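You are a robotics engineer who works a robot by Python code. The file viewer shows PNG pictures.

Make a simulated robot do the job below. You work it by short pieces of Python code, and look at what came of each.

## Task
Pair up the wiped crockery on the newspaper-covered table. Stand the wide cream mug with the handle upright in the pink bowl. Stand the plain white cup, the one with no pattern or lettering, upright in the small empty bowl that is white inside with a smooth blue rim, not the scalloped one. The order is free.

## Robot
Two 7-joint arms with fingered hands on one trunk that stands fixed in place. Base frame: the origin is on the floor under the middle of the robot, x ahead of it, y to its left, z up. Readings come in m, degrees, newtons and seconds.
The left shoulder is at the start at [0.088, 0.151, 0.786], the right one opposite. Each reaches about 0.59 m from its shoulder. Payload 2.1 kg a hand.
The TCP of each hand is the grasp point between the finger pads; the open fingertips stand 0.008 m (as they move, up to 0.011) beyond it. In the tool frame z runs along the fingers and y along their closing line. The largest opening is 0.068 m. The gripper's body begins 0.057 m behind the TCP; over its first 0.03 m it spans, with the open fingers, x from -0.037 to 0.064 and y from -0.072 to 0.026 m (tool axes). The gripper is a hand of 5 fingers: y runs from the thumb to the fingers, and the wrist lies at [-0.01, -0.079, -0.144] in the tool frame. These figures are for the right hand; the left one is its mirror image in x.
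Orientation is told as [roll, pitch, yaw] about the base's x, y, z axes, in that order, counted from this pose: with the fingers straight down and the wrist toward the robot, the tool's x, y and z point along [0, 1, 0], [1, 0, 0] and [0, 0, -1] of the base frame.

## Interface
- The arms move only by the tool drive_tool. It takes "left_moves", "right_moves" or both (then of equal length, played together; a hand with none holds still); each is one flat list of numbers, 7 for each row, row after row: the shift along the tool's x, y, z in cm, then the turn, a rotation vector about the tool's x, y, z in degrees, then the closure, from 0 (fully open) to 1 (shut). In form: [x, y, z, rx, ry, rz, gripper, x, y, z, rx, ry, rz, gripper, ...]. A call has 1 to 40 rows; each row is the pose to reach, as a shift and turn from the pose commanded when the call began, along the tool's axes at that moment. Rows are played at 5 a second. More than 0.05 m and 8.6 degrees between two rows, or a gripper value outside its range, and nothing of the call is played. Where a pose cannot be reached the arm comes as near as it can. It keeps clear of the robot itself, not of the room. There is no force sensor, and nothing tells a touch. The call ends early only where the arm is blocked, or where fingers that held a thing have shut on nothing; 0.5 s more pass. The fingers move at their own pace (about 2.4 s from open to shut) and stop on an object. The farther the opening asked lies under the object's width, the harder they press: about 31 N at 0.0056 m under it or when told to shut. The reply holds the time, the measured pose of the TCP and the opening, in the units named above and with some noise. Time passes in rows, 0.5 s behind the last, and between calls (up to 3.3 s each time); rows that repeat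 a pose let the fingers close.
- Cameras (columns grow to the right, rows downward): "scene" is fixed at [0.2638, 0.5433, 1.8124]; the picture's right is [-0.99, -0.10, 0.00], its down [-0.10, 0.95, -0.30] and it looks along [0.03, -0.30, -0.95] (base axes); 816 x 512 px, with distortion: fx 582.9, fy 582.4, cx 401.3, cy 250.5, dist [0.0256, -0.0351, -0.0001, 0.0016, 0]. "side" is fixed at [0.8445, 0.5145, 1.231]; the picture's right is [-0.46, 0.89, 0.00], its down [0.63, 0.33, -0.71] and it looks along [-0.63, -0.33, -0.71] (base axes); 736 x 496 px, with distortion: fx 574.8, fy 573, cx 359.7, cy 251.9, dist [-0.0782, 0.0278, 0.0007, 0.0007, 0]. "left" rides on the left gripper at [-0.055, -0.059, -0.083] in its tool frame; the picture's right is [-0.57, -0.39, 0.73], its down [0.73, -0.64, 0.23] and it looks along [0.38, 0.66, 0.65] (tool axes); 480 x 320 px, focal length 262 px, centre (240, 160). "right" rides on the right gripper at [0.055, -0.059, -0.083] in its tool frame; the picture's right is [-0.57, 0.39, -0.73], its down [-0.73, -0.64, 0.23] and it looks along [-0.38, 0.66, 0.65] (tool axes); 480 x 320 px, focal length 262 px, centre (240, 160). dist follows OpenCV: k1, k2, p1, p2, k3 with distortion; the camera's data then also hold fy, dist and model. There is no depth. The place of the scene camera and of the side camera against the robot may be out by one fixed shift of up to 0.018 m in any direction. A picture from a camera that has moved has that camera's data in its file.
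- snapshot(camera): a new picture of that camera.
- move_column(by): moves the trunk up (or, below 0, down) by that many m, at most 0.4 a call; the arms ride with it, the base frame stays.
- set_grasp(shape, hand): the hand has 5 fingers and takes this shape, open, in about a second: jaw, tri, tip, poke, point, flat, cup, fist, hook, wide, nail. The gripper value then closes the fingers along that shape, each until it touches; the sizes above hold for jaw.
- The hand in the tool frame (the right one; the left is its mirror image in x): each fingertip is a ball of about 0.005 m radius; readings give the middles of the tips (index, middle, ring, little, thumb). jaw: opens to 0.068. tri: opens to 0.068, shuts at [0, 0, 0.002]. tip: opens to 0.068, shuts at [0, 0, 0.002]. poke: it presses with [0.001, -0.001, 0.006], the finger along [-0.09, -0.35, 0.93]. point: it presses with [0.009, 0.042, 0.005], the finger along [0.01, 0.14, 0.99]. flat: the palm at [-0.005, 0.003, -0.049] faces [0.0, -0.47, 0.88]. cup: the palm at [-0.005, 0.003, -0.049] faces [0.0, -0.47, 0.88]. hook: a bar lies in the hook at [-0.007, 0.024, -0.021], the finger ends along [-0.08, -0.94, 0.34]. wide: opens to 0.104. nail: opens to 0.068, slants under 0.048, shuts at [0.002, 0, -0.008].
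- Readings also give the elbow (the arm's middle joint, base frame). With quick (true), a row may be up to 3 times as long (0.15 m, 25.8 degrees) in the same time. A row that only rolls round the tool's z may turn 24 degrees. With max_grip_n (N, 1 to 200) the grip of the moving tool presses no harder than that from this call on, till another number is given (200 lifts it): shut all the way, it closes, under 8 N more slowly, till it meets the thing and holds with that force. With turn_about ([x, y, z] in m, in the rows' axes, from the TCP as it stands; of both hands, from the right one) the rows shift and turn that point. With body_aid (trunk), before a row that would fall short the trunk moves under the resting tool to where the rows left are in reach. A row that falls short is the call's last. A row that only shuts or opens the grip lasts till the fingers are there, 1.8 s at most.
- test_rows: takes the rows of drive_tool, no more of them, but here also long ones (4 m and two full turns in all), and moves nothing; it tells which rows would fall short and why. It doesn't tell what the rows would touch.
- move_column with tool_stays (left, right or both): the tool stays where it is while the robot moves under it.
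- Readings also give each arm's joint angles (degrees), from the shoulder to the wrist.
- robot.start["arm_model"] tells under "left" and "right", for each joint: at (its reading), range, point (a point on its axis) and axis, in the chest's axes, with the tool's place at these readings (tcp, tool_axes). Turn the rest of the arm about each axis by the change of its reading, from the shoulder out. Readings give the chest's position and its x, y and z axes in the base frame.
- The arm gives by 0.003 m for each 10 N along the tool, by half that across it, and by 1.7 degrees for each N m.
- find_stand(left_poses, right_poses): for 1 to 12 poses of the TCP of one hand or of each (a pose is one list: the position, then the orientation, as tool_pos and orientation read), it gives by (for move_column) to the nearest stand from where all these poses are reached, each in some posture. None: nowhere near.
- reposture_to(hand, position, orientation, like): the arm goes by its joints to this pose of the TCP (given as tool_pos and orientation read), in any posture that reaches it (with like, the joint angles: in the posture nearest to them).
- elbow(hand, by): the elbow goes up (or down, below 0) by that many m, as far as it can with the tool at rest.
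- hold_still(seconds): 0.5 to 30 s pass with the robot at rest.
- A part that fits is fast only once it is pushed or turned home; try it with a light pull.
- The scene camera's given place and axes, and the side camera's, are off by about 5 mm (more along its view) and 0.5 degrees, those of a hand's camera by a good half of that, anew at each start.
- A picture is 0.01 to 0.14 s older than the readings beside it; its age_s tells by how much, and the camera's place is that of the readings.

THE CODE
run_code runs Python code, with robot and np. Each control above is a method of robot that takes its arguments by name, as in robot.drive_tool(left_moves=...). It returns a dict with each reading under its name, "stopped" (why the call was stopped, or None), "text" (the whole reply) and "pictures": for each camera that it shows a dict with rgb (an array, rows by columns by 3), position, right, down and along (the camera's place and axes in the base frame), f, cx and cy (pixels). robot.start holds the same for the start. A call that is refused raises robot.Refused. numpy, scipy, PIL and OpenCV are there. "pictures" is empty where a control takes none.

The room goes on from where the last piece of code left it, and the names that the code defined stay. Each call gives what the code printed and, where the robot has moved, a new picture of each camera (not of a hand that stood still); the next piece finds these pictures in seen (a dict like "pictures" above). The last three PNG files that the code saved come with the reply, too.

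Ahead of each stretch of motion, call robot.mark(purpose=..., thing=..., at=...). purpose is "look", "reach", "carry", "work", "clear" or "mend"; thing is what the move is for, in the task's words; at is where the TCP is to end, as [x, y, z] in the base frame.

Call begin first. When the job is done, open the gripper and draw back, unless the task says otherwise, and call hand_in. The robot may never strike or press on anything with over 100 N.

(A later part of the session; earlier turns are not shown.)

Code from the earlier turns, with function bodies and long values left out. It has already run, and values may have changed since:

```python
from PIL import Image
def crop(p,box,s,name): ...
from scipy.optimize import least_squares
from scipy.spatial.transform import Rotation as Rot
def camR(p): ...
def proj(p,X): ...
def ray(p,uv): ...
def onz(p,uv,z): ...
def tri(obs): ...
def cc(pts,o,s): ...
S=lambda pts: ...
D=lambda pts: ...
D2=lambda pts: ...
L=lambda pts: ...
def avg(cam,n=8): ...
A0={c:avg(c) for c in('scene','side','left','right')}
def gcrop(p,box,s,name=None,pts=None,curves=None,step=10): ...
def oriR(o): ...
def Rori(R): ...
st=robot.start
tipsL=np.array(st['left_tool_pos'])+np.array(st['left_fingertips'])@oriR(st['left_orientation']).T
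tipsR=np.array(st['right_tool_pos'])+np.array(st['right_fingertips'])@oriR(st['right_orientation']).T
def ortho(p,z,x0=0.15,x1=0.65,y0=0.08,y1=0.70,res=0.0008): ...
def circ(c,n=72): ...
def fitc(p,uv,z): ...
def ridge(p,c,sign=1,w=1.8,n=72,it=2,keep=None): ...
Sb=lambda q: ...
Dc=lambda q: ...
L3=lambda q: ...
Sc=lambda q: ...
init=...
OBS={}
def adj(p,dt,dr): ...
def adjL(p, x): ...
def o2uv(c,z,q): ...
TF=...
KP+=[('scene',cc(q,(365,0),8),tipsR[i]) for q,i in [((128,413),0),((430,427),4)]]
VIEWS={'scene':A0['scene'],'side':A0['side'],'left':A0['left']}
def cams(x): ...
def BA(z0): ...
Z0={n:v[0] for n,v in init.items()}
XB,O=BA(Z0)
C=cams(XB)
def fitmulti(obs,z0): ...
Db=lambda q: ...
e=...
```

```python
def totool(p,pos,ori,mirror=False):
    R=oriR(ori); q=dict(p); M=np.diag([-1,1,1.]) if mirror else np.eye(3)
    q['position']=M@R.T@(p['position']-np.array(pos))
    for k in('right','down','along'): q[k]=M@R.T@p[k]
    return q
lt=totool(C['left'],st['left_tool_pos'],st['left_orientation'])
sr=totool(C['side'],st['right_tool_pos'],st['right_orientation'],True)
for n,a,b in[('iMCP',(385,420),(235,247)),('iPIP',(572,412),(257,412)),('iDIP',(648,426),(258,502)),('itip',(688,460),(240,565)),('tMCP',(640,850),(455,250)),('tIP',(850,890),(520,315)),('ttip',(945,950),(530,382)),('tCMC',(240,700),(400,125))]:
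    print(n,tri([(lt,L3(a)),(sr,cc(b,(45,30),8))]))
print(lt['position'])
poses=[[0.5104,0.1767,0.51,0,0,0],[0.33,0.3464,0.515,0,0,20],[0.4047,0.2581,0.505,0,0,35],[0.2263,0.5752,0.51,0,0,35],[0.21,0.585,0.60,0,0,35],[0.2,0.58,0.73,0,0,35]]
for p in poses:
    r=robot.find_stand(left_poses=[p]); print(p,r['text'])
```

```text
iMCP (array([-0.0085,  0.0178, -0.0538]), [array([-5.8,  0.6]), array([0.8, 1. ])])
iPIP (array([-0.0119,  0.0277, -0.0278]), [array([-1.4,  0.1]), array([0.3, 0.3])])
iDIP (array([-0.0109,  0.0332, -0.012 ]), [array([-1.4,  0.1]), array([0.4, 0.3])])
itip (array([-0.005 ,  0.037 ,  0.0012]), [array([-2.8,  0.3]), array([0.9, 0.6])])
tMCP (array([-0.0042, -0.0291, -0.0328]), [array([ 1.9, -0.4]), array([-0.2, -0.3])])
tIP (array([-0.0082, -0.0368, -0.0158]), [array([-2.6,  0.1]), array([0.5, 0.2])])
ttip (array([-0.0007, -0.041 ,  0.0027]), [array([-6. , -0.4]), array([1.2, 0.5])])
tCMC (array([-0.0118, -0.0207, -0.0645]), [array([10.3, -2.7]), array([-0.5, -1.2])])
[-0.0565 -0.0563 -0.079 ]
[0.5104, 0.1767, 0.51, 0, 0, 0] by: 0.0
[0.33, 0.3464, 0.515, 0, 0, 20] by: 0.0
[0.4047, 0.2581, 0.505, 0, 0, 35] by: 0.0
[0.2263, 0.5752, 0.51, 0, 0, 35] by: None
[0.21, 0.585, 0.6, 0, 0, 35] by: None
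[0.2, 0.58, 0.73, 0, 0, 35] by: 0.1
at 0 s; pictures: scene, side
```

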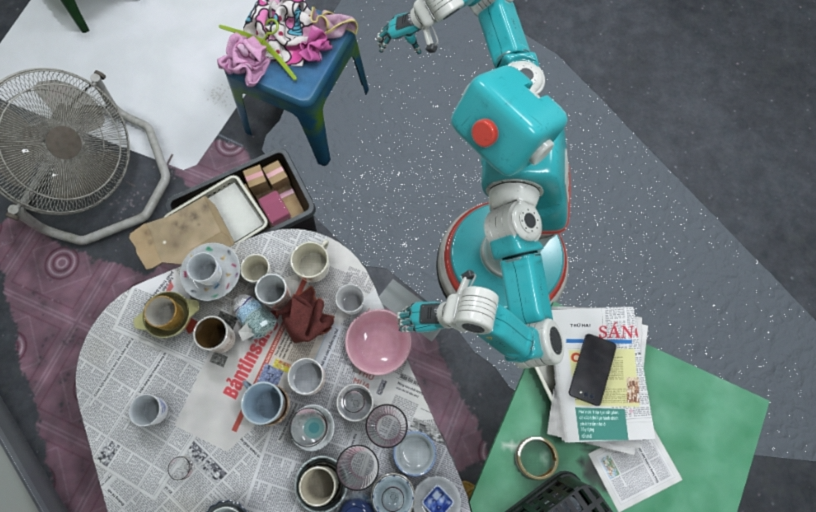

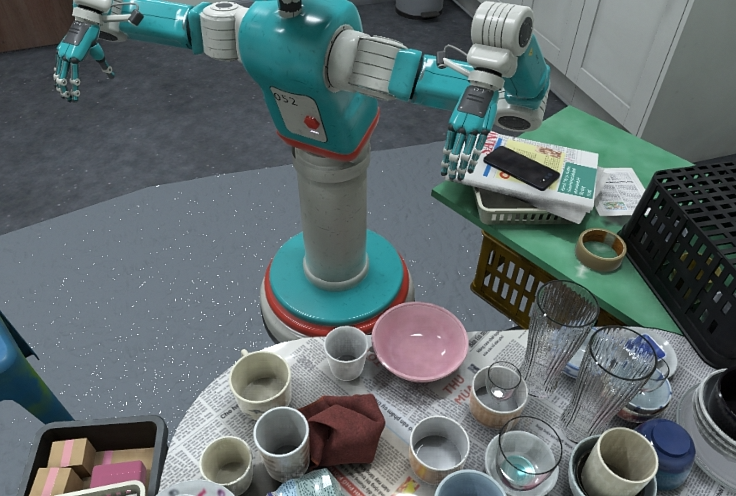

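```python
AM=st['arm_model']['left']
def fk(q,s=None):
    s=s or st
    Rc=np.array(s['chest axes']).T; pc=np.array(s['chest position'])
    R=np.eye(3); t=np.zeros(3); pts=[]; ax=[]
    for i in range(7):
        a=np.array(AM['axis'][i]); p=np.array(AM['point'][i])
        pts.append(R@p+t); ax.append(Rc@R@a)
        Ri=Rot.from_rotvec(a*np.radians(q[i]-AM['at'][i])).as_matrix()
        t=R@(p-Ri@p)+t; R=R@Ri
    return pc+Rc@(R@np.array(AM['tcp'])+t), Rc@R@np.array(AM['tool_axes']).T, pc+np.array(pts)@Rc.T, np.array(ax)
RG=np.array(AM['range'])
def ik(pos,R,q0,s=None,w=1e-4):
    def res(q):
        p,Rr,_,_=fk(q,s); return np.r_[p-pos,0.15*Rot.from_matrix(Rr@R.T).as_rotvec(),w*np.radians(q-q0)]
    r=least_squares(res,np.clip(q0,RG[:,0]+1.1,RG[:,1]-1.1),bounds=(RG[:,0]+1,RG[:,1]-1))
    return r.x,np.linalg.norm(r.fun[:6])
q0=np.array(st['left_joint angles'])
print(fk(q0)[:3])
for e in(2,10,20,30,40,50):
    q=q0.copy(); q[3]=e; pts=fk(q)[2]; print(e,np.linalg.norm(pts[5]-pts[1]))
for yaw in(25,35,45,55,65,75):
  for pitch in(0,-10,-20):
    o=[0,pitch,yaw]; p=np.array([0.2263,0.5752,0.512])
    q,e=ik(p,oriR(o),q0); pts=fk(q)[2]
    print(o,np.round(q),round(e,4),round(np.linalg.norm(pts[5]-pts[1]),4),robot.find_stand(left_poses=[list(p)+o])['text'])
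```

```text
(array([0.2385, 0.3371, 0.7771]), array([[ 0.0007,  1.    , -0.0007],
       [ 1.    , -0.0007,  0.0016],
       [ 0.0016, -0.0007, -1.    ]]), array([[0.0883, 0.0909, 0.7866],
       [0.0883, 0.1501, 0.7866],
       [0.0679, 0.2109, 0.7734],
       [0.0337, 0.3616, 0.7621],
       [0.0743, 0.3737, 0.817 ],
       [0.1594, 0.3469, 0.921 ],
       [0.1924, 0.347 , 0.8771]]))
2 0.42070582671015155
10 0.42271233136415876
20 0.4223287841871397
30 0.4187361714288952
40 0.41196199438419
50 0.40205809581857743
[0, 0, 25] [ 28.  67.  38.  14.  72. -57. -65.] 0.0022 0.4229 by: None
[0, -10, 25] [ 12.  58.  56.  29.  77. -56. -66.] 0.0 0.4192 by: None
[0, -20, 25] [ 10.  53.  66.  33.  82. -55. -76.] 0.0 0.4172 by: None
[0, 0, 35] [  8.  61.  44.  36.  71. -53. -39.] 0.0 0.4148 by: None
[0, -10, 35] [ -1.  53.  54.  48.  75. -46. -42.] 0.0 0.4048 by: None
[0, -20, 35] [  1.  45.  62.  52.  78. -43. -53.] 0.0 0.4 by: 0.0
[0, 0, 45] [ -2.  60.  42.  47.  66. -48. -17.] 0.0 0.4052 by: None
[0, -10, 45] [ -8.  51.  51.  58.  64. -40. -17.] 0.0 0.3924 by: 0.0
[0, -20, 45] [ -5.  43.  57.  63.  64. -33. -26.] 0.0 0.3853 by: 0.0
[0, 0, 55] [ -6.  59.  41.  54.  57. -47.   5.] 0.0 0.3977 by: 0.0
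[0, -10, 55] [ -7.  49.  50.  64.  46. -41.   6.] 0.0 0.3828 by: 0.0
[0, -20, 55] [ -2.  39.  57.  70.  39. -35.  -2.] 0.0 0.3739 by: 0.0
[0, 0, 65] [ -6.  59.  39.  58.  46. -49.  23.] 0.0 0.3925 by: 0.0
[0, -10, 65] [ -5.  47.  48.  68.  30. -46.  24.] 0.0 0.3764 by: 0.0
[0, -20, 65] [  4.  35.  57.  74.  18. -40.  15.] 0.0 0.3664 by: 0.0
[0, 0, 75] [ -4.  59.  37.  59.  37. -54.  38.] 0.0 0.3899 by: 0.0
[0, -10, 75] [ -3.  48.  44.  70.  19. -51.  41.] 0.0 0.3736 by: 0.0
[0, -20, 75] [  5.  36.  52.  75.   3. -45.  36.] 0.0 0.3634 by: 0.0
at 0 s; pictures: scene, side
```

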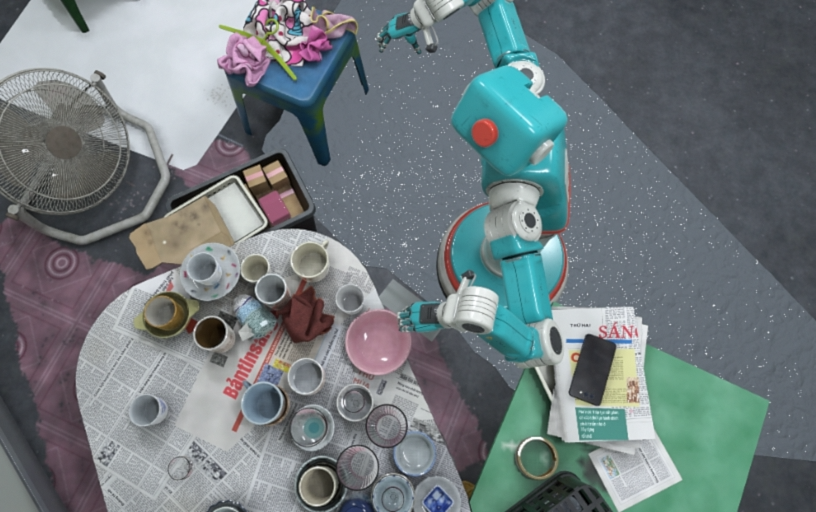

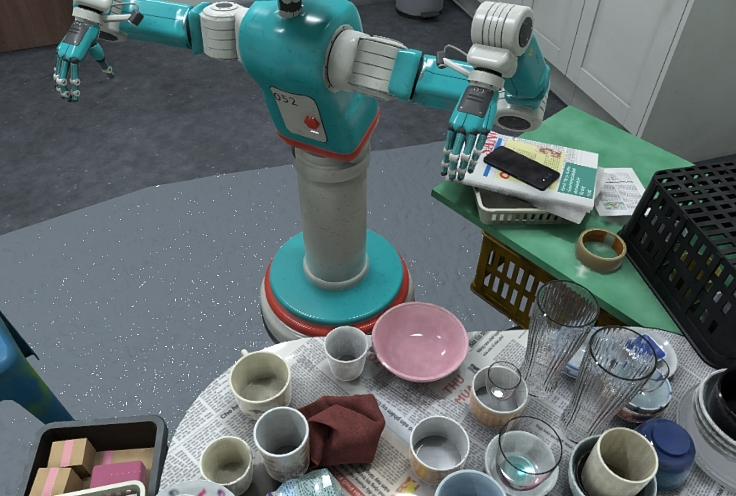

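```python
robot.mark(purpose='reach',thing='wide cream mug with the handle',at=[0.510,0.177,0.51])
cur=robot.set_grasp(shape='wide',hand='left'); print(cur['text'])
A1={c:avg(c,4) for c in('scene','side','left')}
gcrop(A1['left'],(0,0,480,320),3,'a.png');
a=gcrop(A1['side'],(425,110,505,190),8); b=gcrop(A1['scene'],(375,275,455,355),8)
Image.fromarray(np.hstack([a,b])).save('b.png')
```

```text
t: 0.9
left_tool_pos: [0.2394, 0.3388, 0.7778]
left_orientation: [0.0, 0.1, 0.0]
left_finger_gap: 0.0944
left_shape: wide
left_fingertips: [[-0.0046, 0.0546, -0.0075], [0.0083, 0.0565, -0.0079], [0.0178, 0.0553, -0.0098], [0.0301, 0.0501, -0.0241], [0.0004, -0.0552, -0.0097]]
left_joint angles: [-39.2, 68.1, 110.7, 121.9, 100.4, -103.5, 11.5]
left_elbow: [0.0336, 0.3614, 0.7619]
right_tool_pos: [0.3389, -0.2148, 0.7908]
right_orientation: [-0.1, 0.0, 0.0]
right_finger_gap: 0.0678
right_shape: jaw
right_fingertips: [[0.0043, 0.0377, 0.0026], [-0.0069, 0.0399, 0.0027], [-0.0178, 0.0388, 0.0], [-0.0281, 0.0372, -0.012], [-0.0002, -0.0397, 0.0007]]
right_joint angles: [114.0, 74.5, -51.3, 125.9, -91.3, 101.7, -131.4]
right_elbow: [0.1644, -0.3531, 0.8108]
trunk travel left (down, up): [-0.031, 0.872]
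chest position: [0.0709, -0.0006, 0.7944]
chest axes: [[0.951, -0.0002, -0.3092], [0.0001, 1.0, -0.0002], [0.3092, 0.0002, 0.951]]
at 7 s; pictures: scene, left, side, a.png, b.png
```

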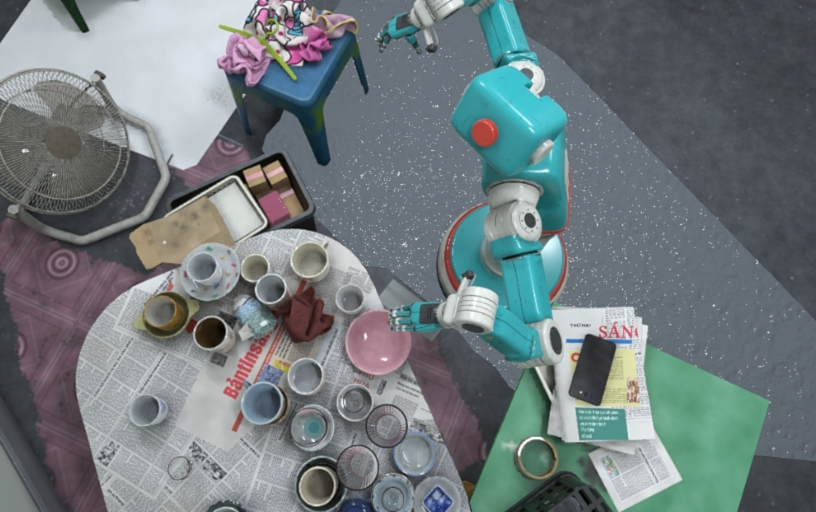

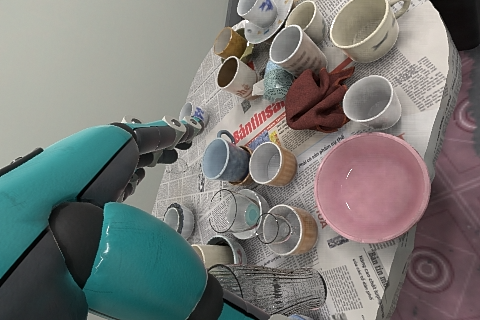

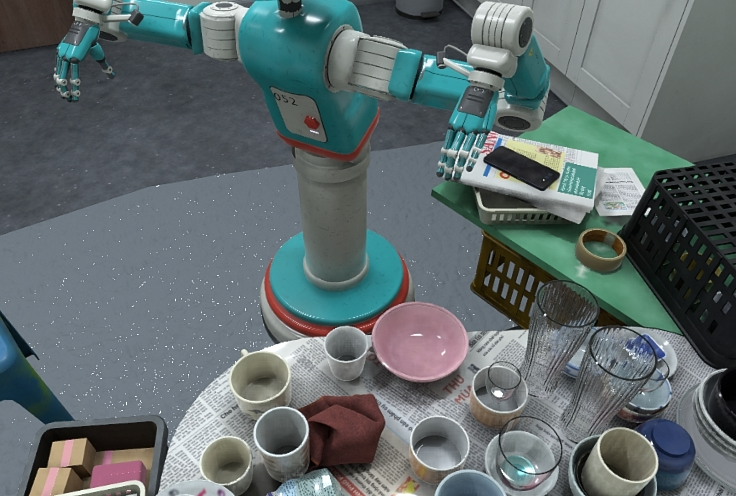

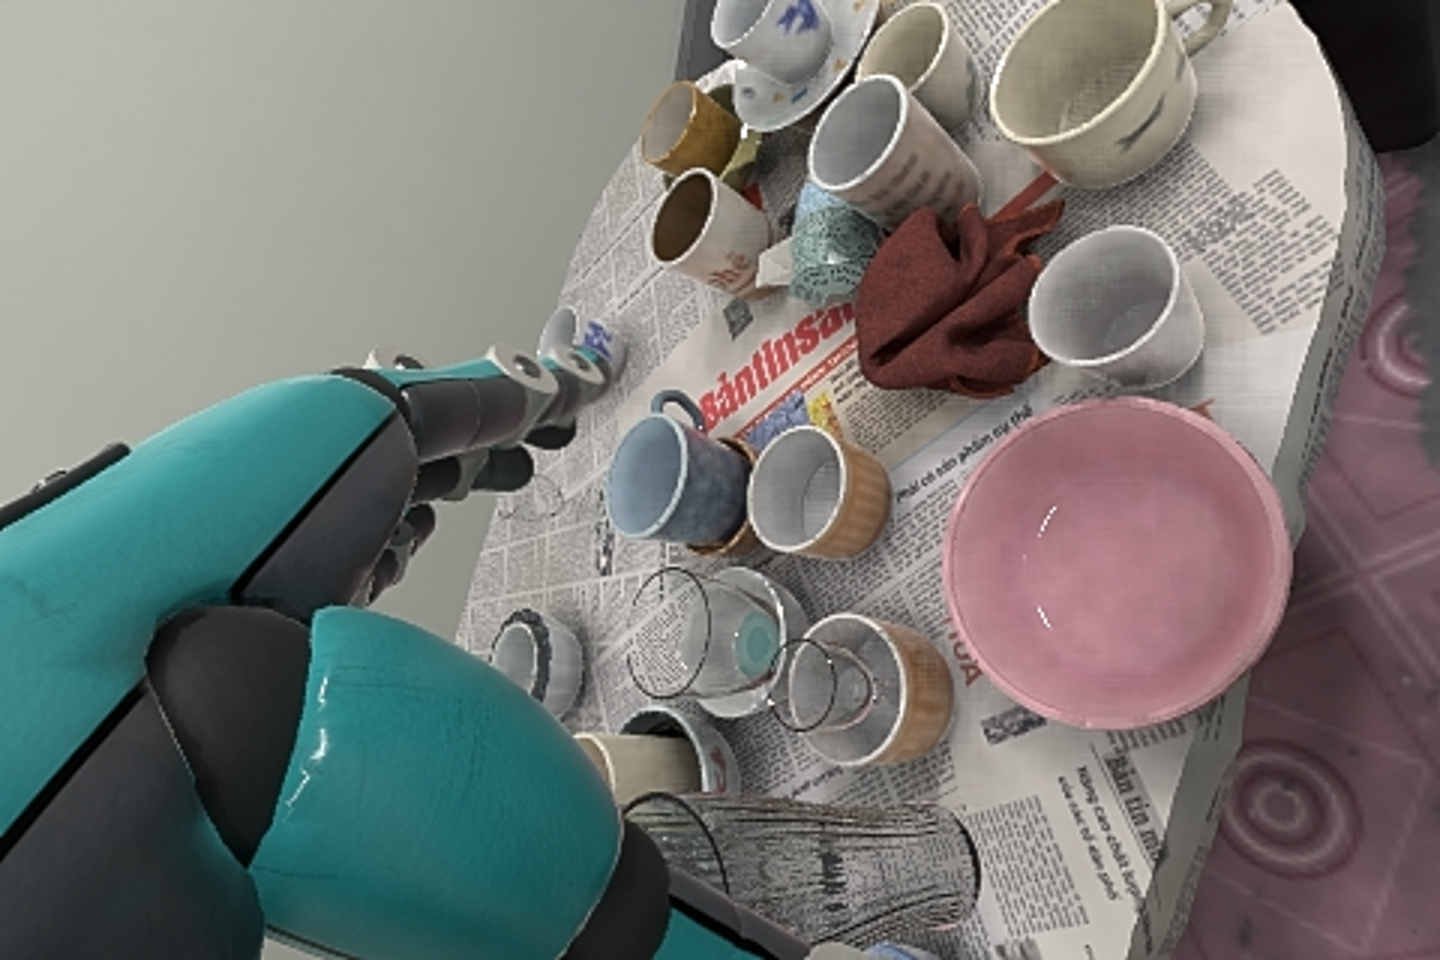

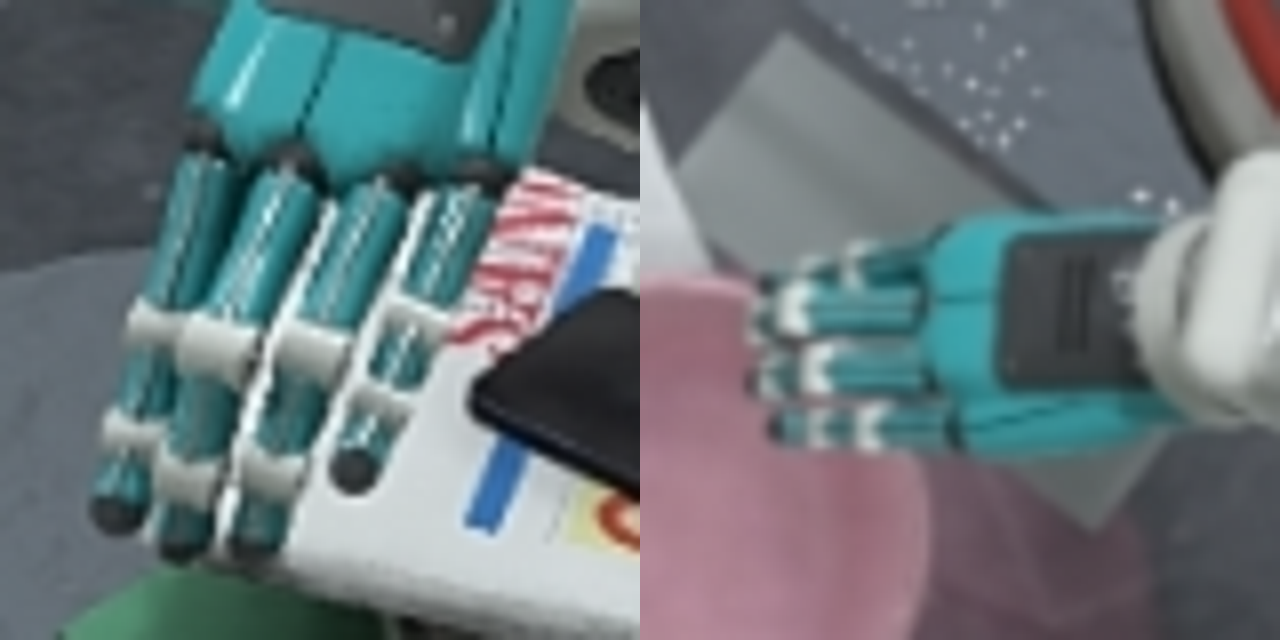

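```python
from scipy.interpolate import CubicSpline, PchipInterpolator
from scipy.spatial.transform import Slerp
from scipy.special import comb
CMD={'p':np.array([0.2394,0.33885,0.778]),'R':oriR([0.03,0.08,0.0]),'g':0.0}
def ease(u): return 0.5-0.5*np.cos(np.pi*u)
def path(ctrl,R1,g1,n,p0=None,R0_=None,g0=None,rspan=(0,1),gspan=(0,1),ez=ease):
    # Bezier curve through control points, eased along its length
    p0=CMD['p'] if p0 is None else p0; Ra=CMD['R'] if R0_ is None else R0_; g0=CMD['g'] if g0 is None else g0
    Q=np.array([p0]+list(ctrl),float); m=len(Q)-1; t=np.linspace(0,1,400)
    B=sum(comb(m,i)*(t**i*(1-t)**(m-i))[:,None]*Q[i] for i in range(m+1))
    s=np.r_[0,np.cumsum(np.linalg.norm(np.diff(B,axis=0),axis=1)+1e-12)]; s/=s[-1]
    sl=Slerp([0,1],Rot.from_matrix([Ra,R1])); out=[]
    for k in range(1,n+1):
        u=ez(k/n); f=lambda sp:float(np.clip((u-sp[0])/(sp[1]-sp[0]),0,1))
        out.append((np.array([np.interp(u,s,B[:,j]) for j in range(3)]),sl(f(rspan)).as_matrix(),g0+(g1-g0)*f(gspan)))
    return out
def rows(seq):
    o=[]
    for p,R,g in seq:
        o+=list(100*CMD['R'].T@(p-CMD['p']))+list(Rot.from_matrix(CMD['R'].T@R).as_rotvec(degrees=True))+[min(1,max(0,g))]
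    return [float(v) for v in o]
def show(r):
    for k in('stopped','t','left_tool_pos','left_orientation','left_finger_gap','left_fingertips','left_joint angles','left_elbow','chest position'): print(k,r.get(k))
    print('cmd',CMD['p'],Rori(CMD['R']),CMD['g'])
def go(seq,**kw):
    global cur
    cur=robot.drive_tool(left_moves=rows(seq),**kw)
    CMD.update(p=seq[-1][0],R=seq[-1][1],g=seq[-1][2]); show(cur)
    ex=[l for l in cur['text'].split('\n') if not l.startswith(('t:','left_','right_','trunk','chest'))]
    print(ex); return cur
Rm=oriR([0,-3,5]); Rmy=oriR([0,0,5])
gm=np.r_[O['mug'][:2],0.507]-0.042*Rmy[:,1]-0.007*Rmy[:,0]
pre=gm+[0,0,0.05]
seq=path([[0.38,0.23,0.72],pre+[0,0,0.07],pre],Rm,0.5,18,gspan=(0.1,0.9))
print(gm); print(robot.test_rows(left_moves=rows(seq+[(gm,Rm,0.5)]))['text'])
```

```text
[0.4692 0.166  0.507 ]
every row is in reach
left fingertips at the last pose, as now bent (base frame): [[0.527, 0.166, 0.52], [0.525, 0.177, 0.519], [0.524, 0.188, 0.522], [0.517, 0.2, 0.535], [0.413, 0.16, 0.514]]
at 9 s; pictures: scene, side
```

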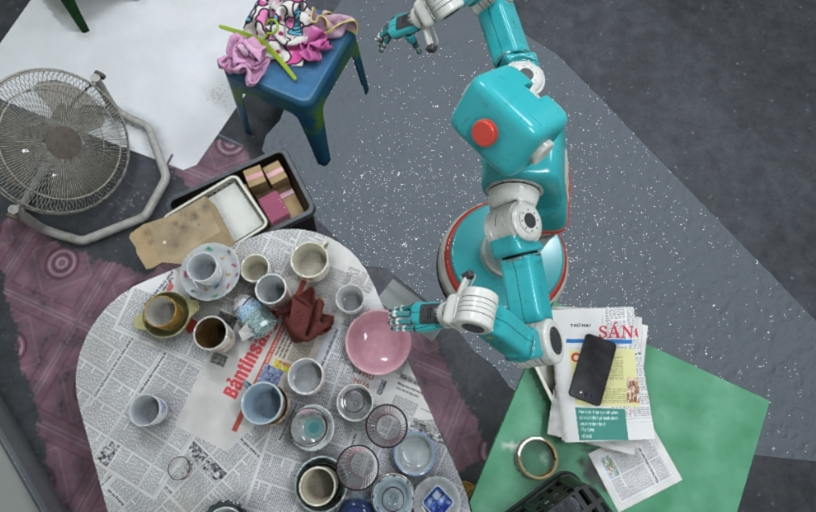

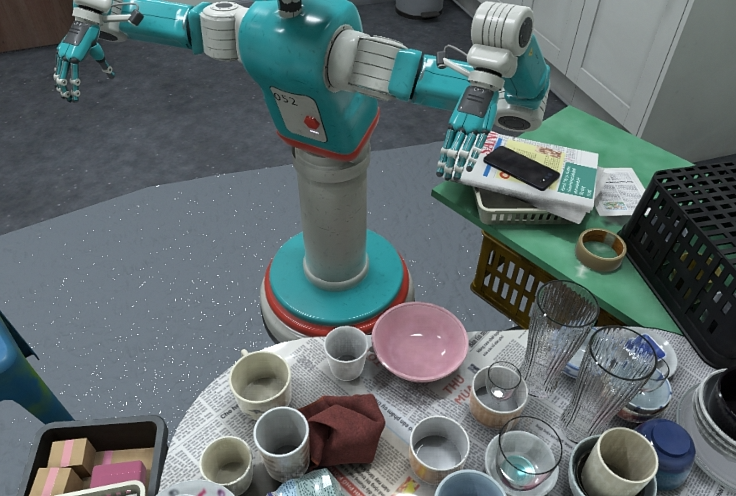

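```python
robot.mark(purpose='reach',thing='wide cream mug with the handle',at=[float(v) for v in gm])
go(seq)
def look(n=3):
    A={c:avg(c,n) for c in('scene','side','left')}; x=XB
    return {'scene':adj(A['scene'],x[0:3]+x[3:6],x[6:9]),'side':adj(A['side'],x[0:3]+x[9:12],x[12:15]),'left':adjL(A['left'],x[15:21]),'raw':A}
def tips(r): return np.array(r['left_tool_pos'])+np.array(r['left_fingertips'])@oriR(r['left_orientation']).T
V2=look(); cur2=cur
gcrop(V2['left'],(0,0,480,320),3,'a.png',pts=proj(V2['left'],tips(cur)),curves=[proj(V2['left'],circ(O[n])) for n in('mug','tall')]);
gcrop(V2['side'],(200,260,380,440),6,'b.png',pts=proj(V2['side'],tips(cur)));
gcrop(V2['scene'],(270,210,400,320),8,'c.png',pts=proj(V2['scene'],tips(cur)));
```

```text
stopped None
t 14.6
left_tool_pos [0.4693, 0.1662, 0.5567]
left_orientation [0.2, -2.9, 4.7]
left_finger_gap 0.0497
left_fingertips [[-0.0042, 0.0298, 0.0031], [0.007, 0.0297, 0.0026], [0.0187, 0.031, 0.0004], [0.0295, 0.0312, -0.0091], [-0.0005, -0.0314, 0.0017]]
left_joint angles [-59.7, 136.6, 48.3, 100.9, 42.7, -44.7, 91.7]
left_elbow [0.2591, 0.2872, 0.8064]
chest position [0.0706, -0.0001, 0.7949]
cmd [0.4692 0.166  0.557 ] [ 0. -3.  5.] 0.5
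["left joints allow a turn about the tool's z of: [30.0, -40.0]"]
at 15 s; pictures: scene, left, side, a.png, b.png, c.png
```

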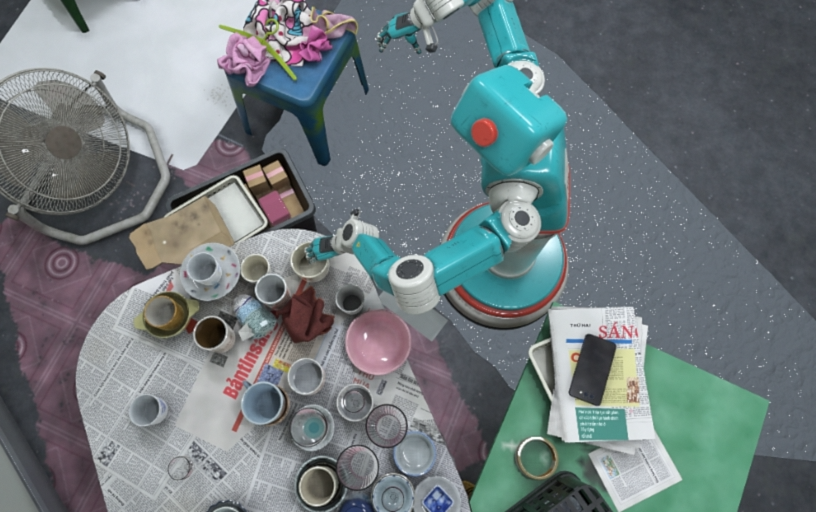

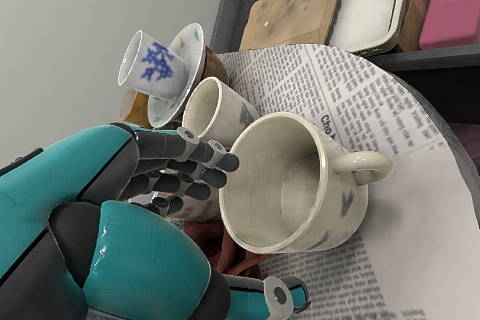

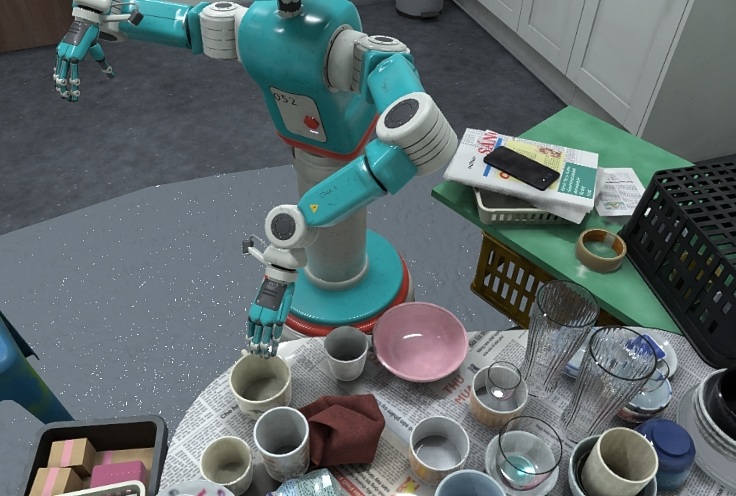

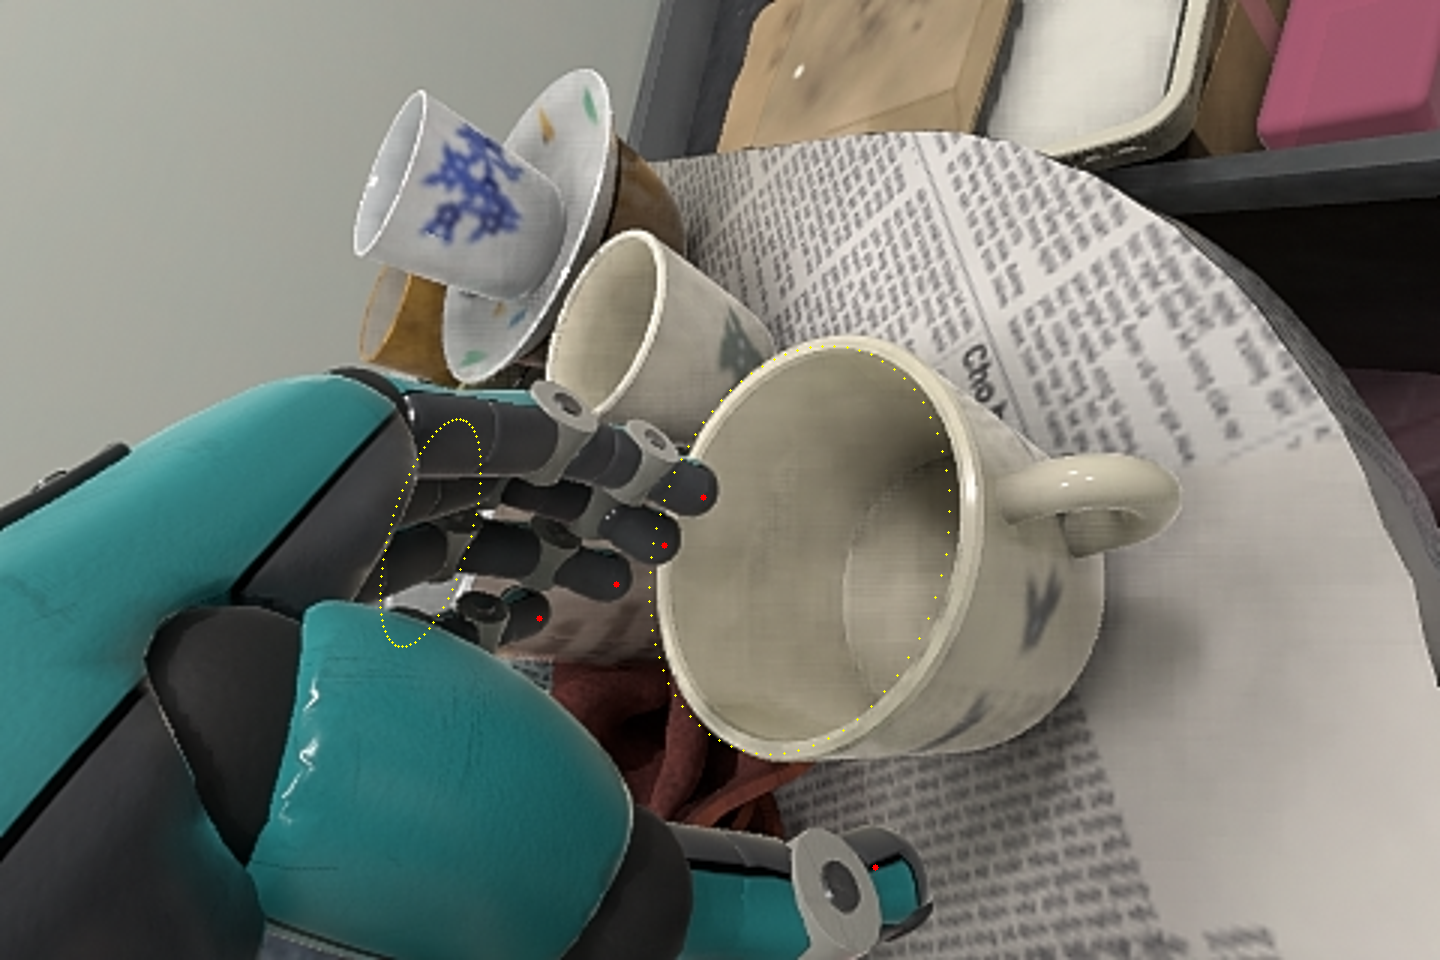

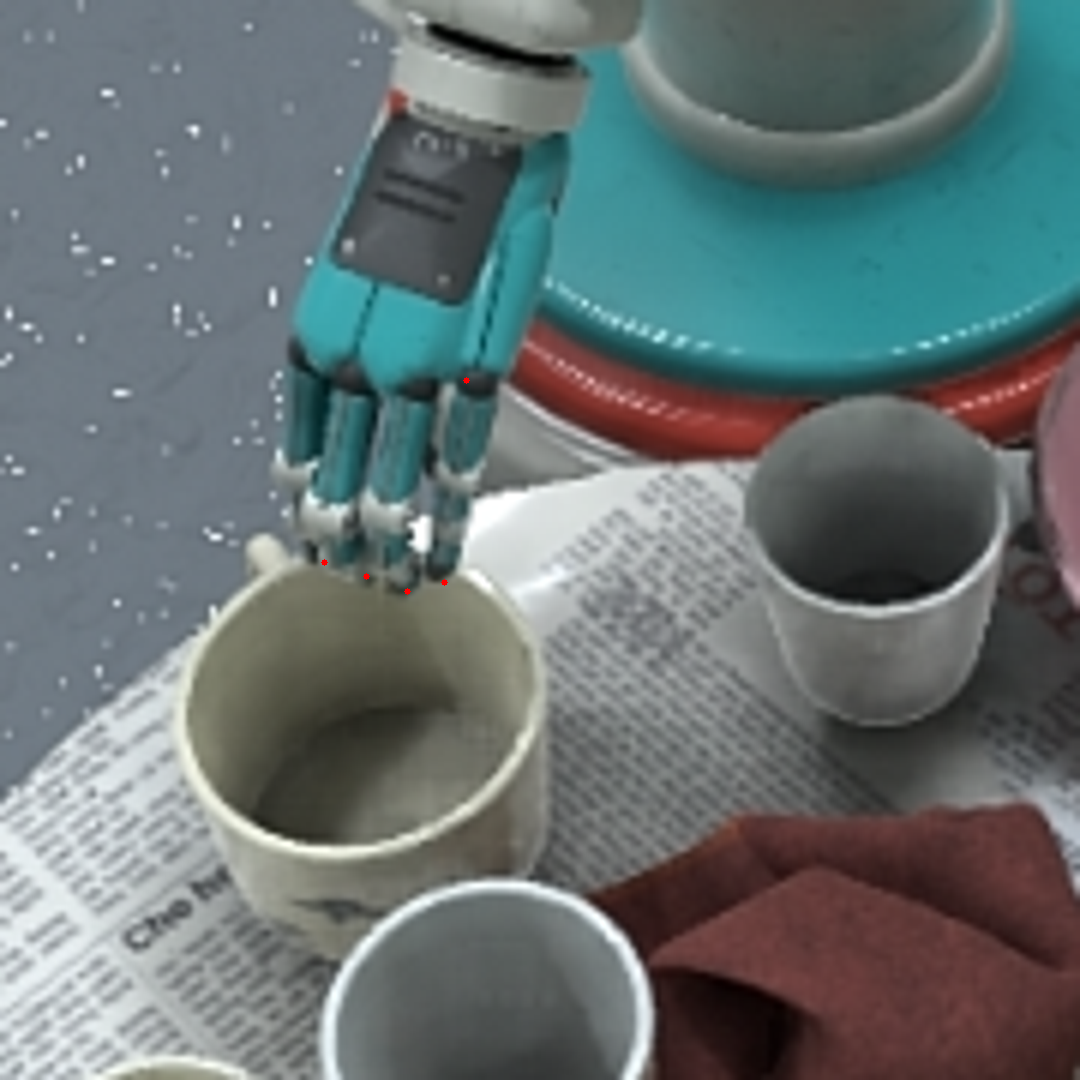

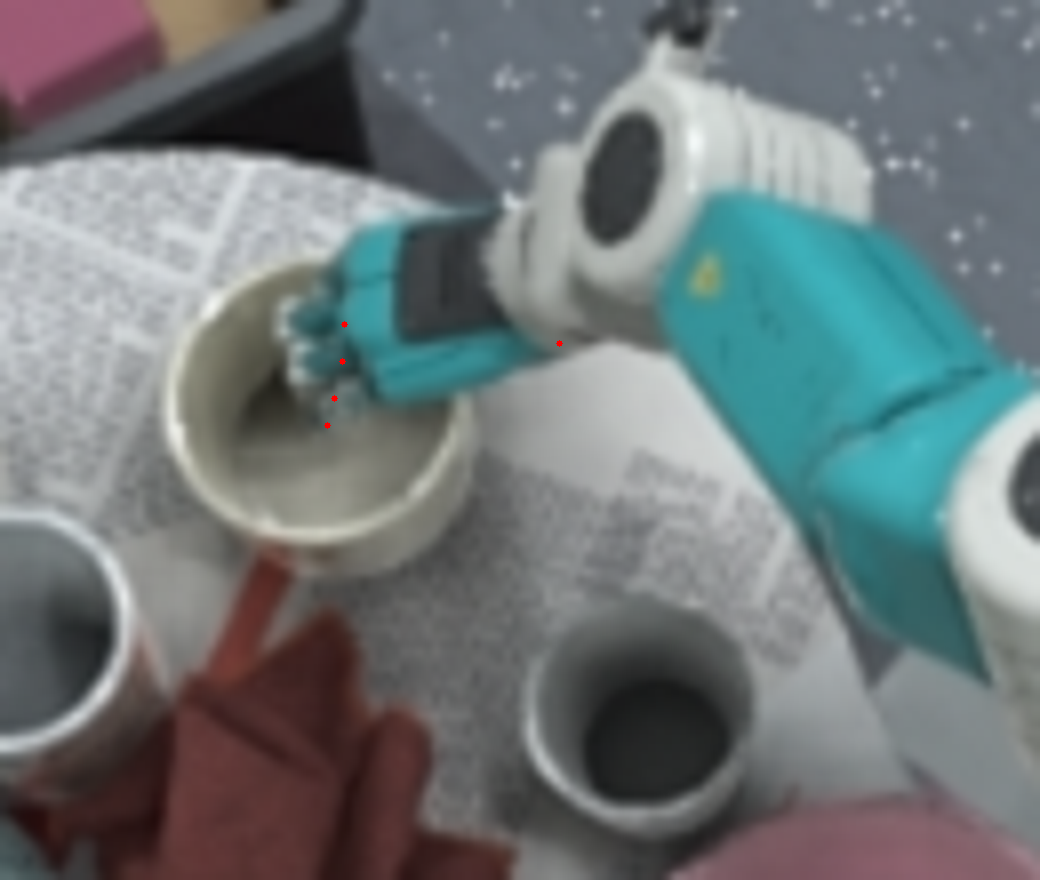

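```python
VIEWS['l2']=V2['raw']['left']
OBS['mug','l2']=L3([(664,580),(680,680),(720,735),(780,753),(850,735),(915,680),(958,590),(968,495),(950,410),(900,355),(840,342),(770,368),(710,432)])
Z0['sc']=0.52
for k,p,uv in[('scene',A0['scene'],S([(87,193),(141,140),(196,193),(135,247)])),('side',A0['side'],D([(83,805),(195,708),(288,800),(175,895)])),('l2',VIEWS['l2'],L3([(552,365),(575,285),(635,233),(662,275),(640,365)]))]:
    c1,o=ridge(p,fitc(p,uv,0.52),1,keep=(lambda a:a[1]<124) if k=='l2' else None); OBS['sc',k]=o
XB,On=BA(Z0); O.update(On); C=cams(XB)
gcrop(C['l2'],(160,60,420,320),4,'a.png',pts=proj(C['l2'],tips(cur)),curves=[proj(C['l2'],circ(O[n])) for n in('mug','sc')]);
```

```text
mug scene rms 0.17 mean 0.02
mug side rms 0.28 mean 0.06
mug left rms 0.23 mean 0.04
cup scene rms 0.22 mean -0.06
cup side rms 0.18 mean 0.02
cup left rms 0.17 mean 0.03
ram1 scene rms 0.15 mean 0.03
ram1 side rms 0.15 mean 0.01
ram1 left rms 0.11 mean -0.04
ram2 scene rms 0.18 mean -0.04
ram2 side rms 0.32 mean 0.03
ram2 left rms 0.35 mean 0.02
tall scene rms 0.10 mean -0.01
tall side rms 0.11 mean 0.02
tall left rms 0.14 mean -0.03
g1 scene rms 0.15 mean 0.06
g1 side rms 0.25 mean -0.06
g2 scene rms 0.35 mean -0.18
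g2 side rms 0.22 mean 0.14
shot scene rms 0.44 mean -0.20
shot side rms 0.18 mean 0.09
shot left rms 0.21 mean 0.06
g3 scene rms 0.39 mean 0.11
g3 side rms 0.17 mean -0.05
g3 left rms 0.32 mean -0.03
mug l2 rms 0.64 mean 0.02
sc scene rms 0.42 mean 0.09
sc side rms 0.26 mean 0.02
sc l2 rms 0.19 mean -0.06
side [0.7773 0.7237]
side [0.63  0.138]
side [ 0.3758 -0.1584]
side [-0.5365  0.8044]
side [0.5018 1.3531]
side [-0.1884  0.6616]
side [-0.3911  0.1693]
scene [-0.2054  0.1859]
scene [-0.6802 -0.93  ]
[[-0.0048 -0.0014 -0.0001]
 [-0.002   0.0043  0.0081]
 [-0.0021 -0.0014 -0.0046]
 [ 0.001  -0.0045 -0.0081]
 [ 0.0011 -0.0028  0.0004]
 [ 0.0007 -0.0007  0.0059]
 [ 0.0027  0.0067  0.0073]] table 0.45322580900791176 0.002160143645695865
cup [0.4052 0.2572 0.5217 0.0319] [0.0013 0.001  0.0014 0.0001]
g1 [0.2897 0.5285 0.644  0.0394] [0.0016 0.001  0.0016 0.0002]
g2 [0.3366 0.6088 0.6435 0.0397] [0.0017 0.0011 0.0017 0.0002]
g3 [0.454  0.5453 0.5531 0.0384] [0.0016 0.001  0.0016 0.0002]
mug [0.5106 0.1747 0.521  0.0423] [0.0012 0.001  0.0014 0.0002]
ram1 [0.482  0.4392 0.5128 0.0379] [0.0014 0.001  0.0016 0.0002]
ram2 [0.3668 0.4842 0.5119 0.0381] [0.0015 0.001  0.0016 0.0002]
sc [0.6351 0.2057 0.517  0.0325] [0.0012 0.001  0.0014 0.0002]
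shot [0.3667 0.4843 0.5467 0.0223] [0.0015 0.001  0.0015 0.0001]
tall [0.5809 0.2599 0.553  0.0333] [0.0012 0.001  0.0015 0.0002]
at 15 s; pictures: a.png
```

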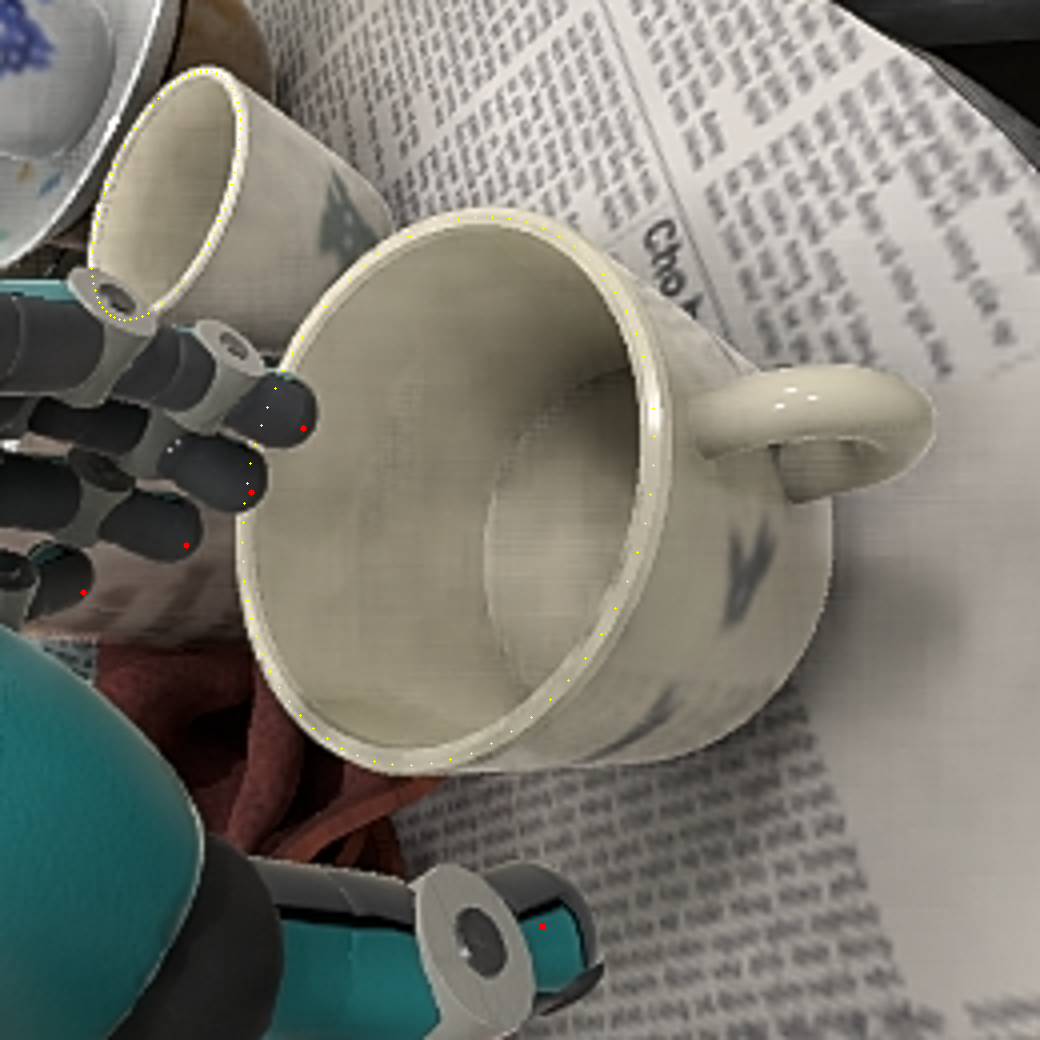

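```python
gm=np.r_[O['mug'][:2],0.504]-0.041*Rmy[:,1]-0.007*Rmy[:,0]
robot.mark(purpose='reach',thing='wide cream mug with the handle',at=[float(v) for v in gm])
seq=path([gm],Rm,0.62,6)+[(gm,Rm,g) for g in(0.72,0.8,0.87,0.94,1.0)]
go(seq)
V3=look(); cur3=cur
gcrop(V3['left'],(0,0,480,320),3,'a.png',pts=proj(V3['left'],tips(cur)),curves=[proj(V3['left'],circ(O[n])) for n in('mug','sc')]);
gcrop(V3['side'],(200,260,380,440),6,'b.png',pts=proj(V3['side'],tips(cur)),curves=[proj(V3['side'],circ(O['mug']))]);
```

```text
stopped None
t 18.8
left_tool_pos [0.4713, 0.1635, 0.5054]
left_orientation [0.1, -2.9, 4.7]
left_finger_gap 0.0057
left_fingertips [[-0.0027, 0.0072, 0.0016], [0.0101, 0.0029, 0.0001], [0.0183, 0.0034, -0.0005], [0.0279, 0.0066, -0.0092], [-0.0024, -0.0009, -0.0014]]
left_joint angles [-66.6, 144.2, 41.2, 92.5, 31.8, -38.3, 106.5]
left_elbow [0.275, 0.2631, 0.7844]
chest position [0.0706, -0.0002, 0.7951]
cmd [0.4704 0.1642 0.504 ] [ 0. -3.  5.] 1.0
["left joints allow a turn about the tool's z of: [60.0, 0.0]"]
at 19 s; pictures: scene, left, side, a.png, b.png
```

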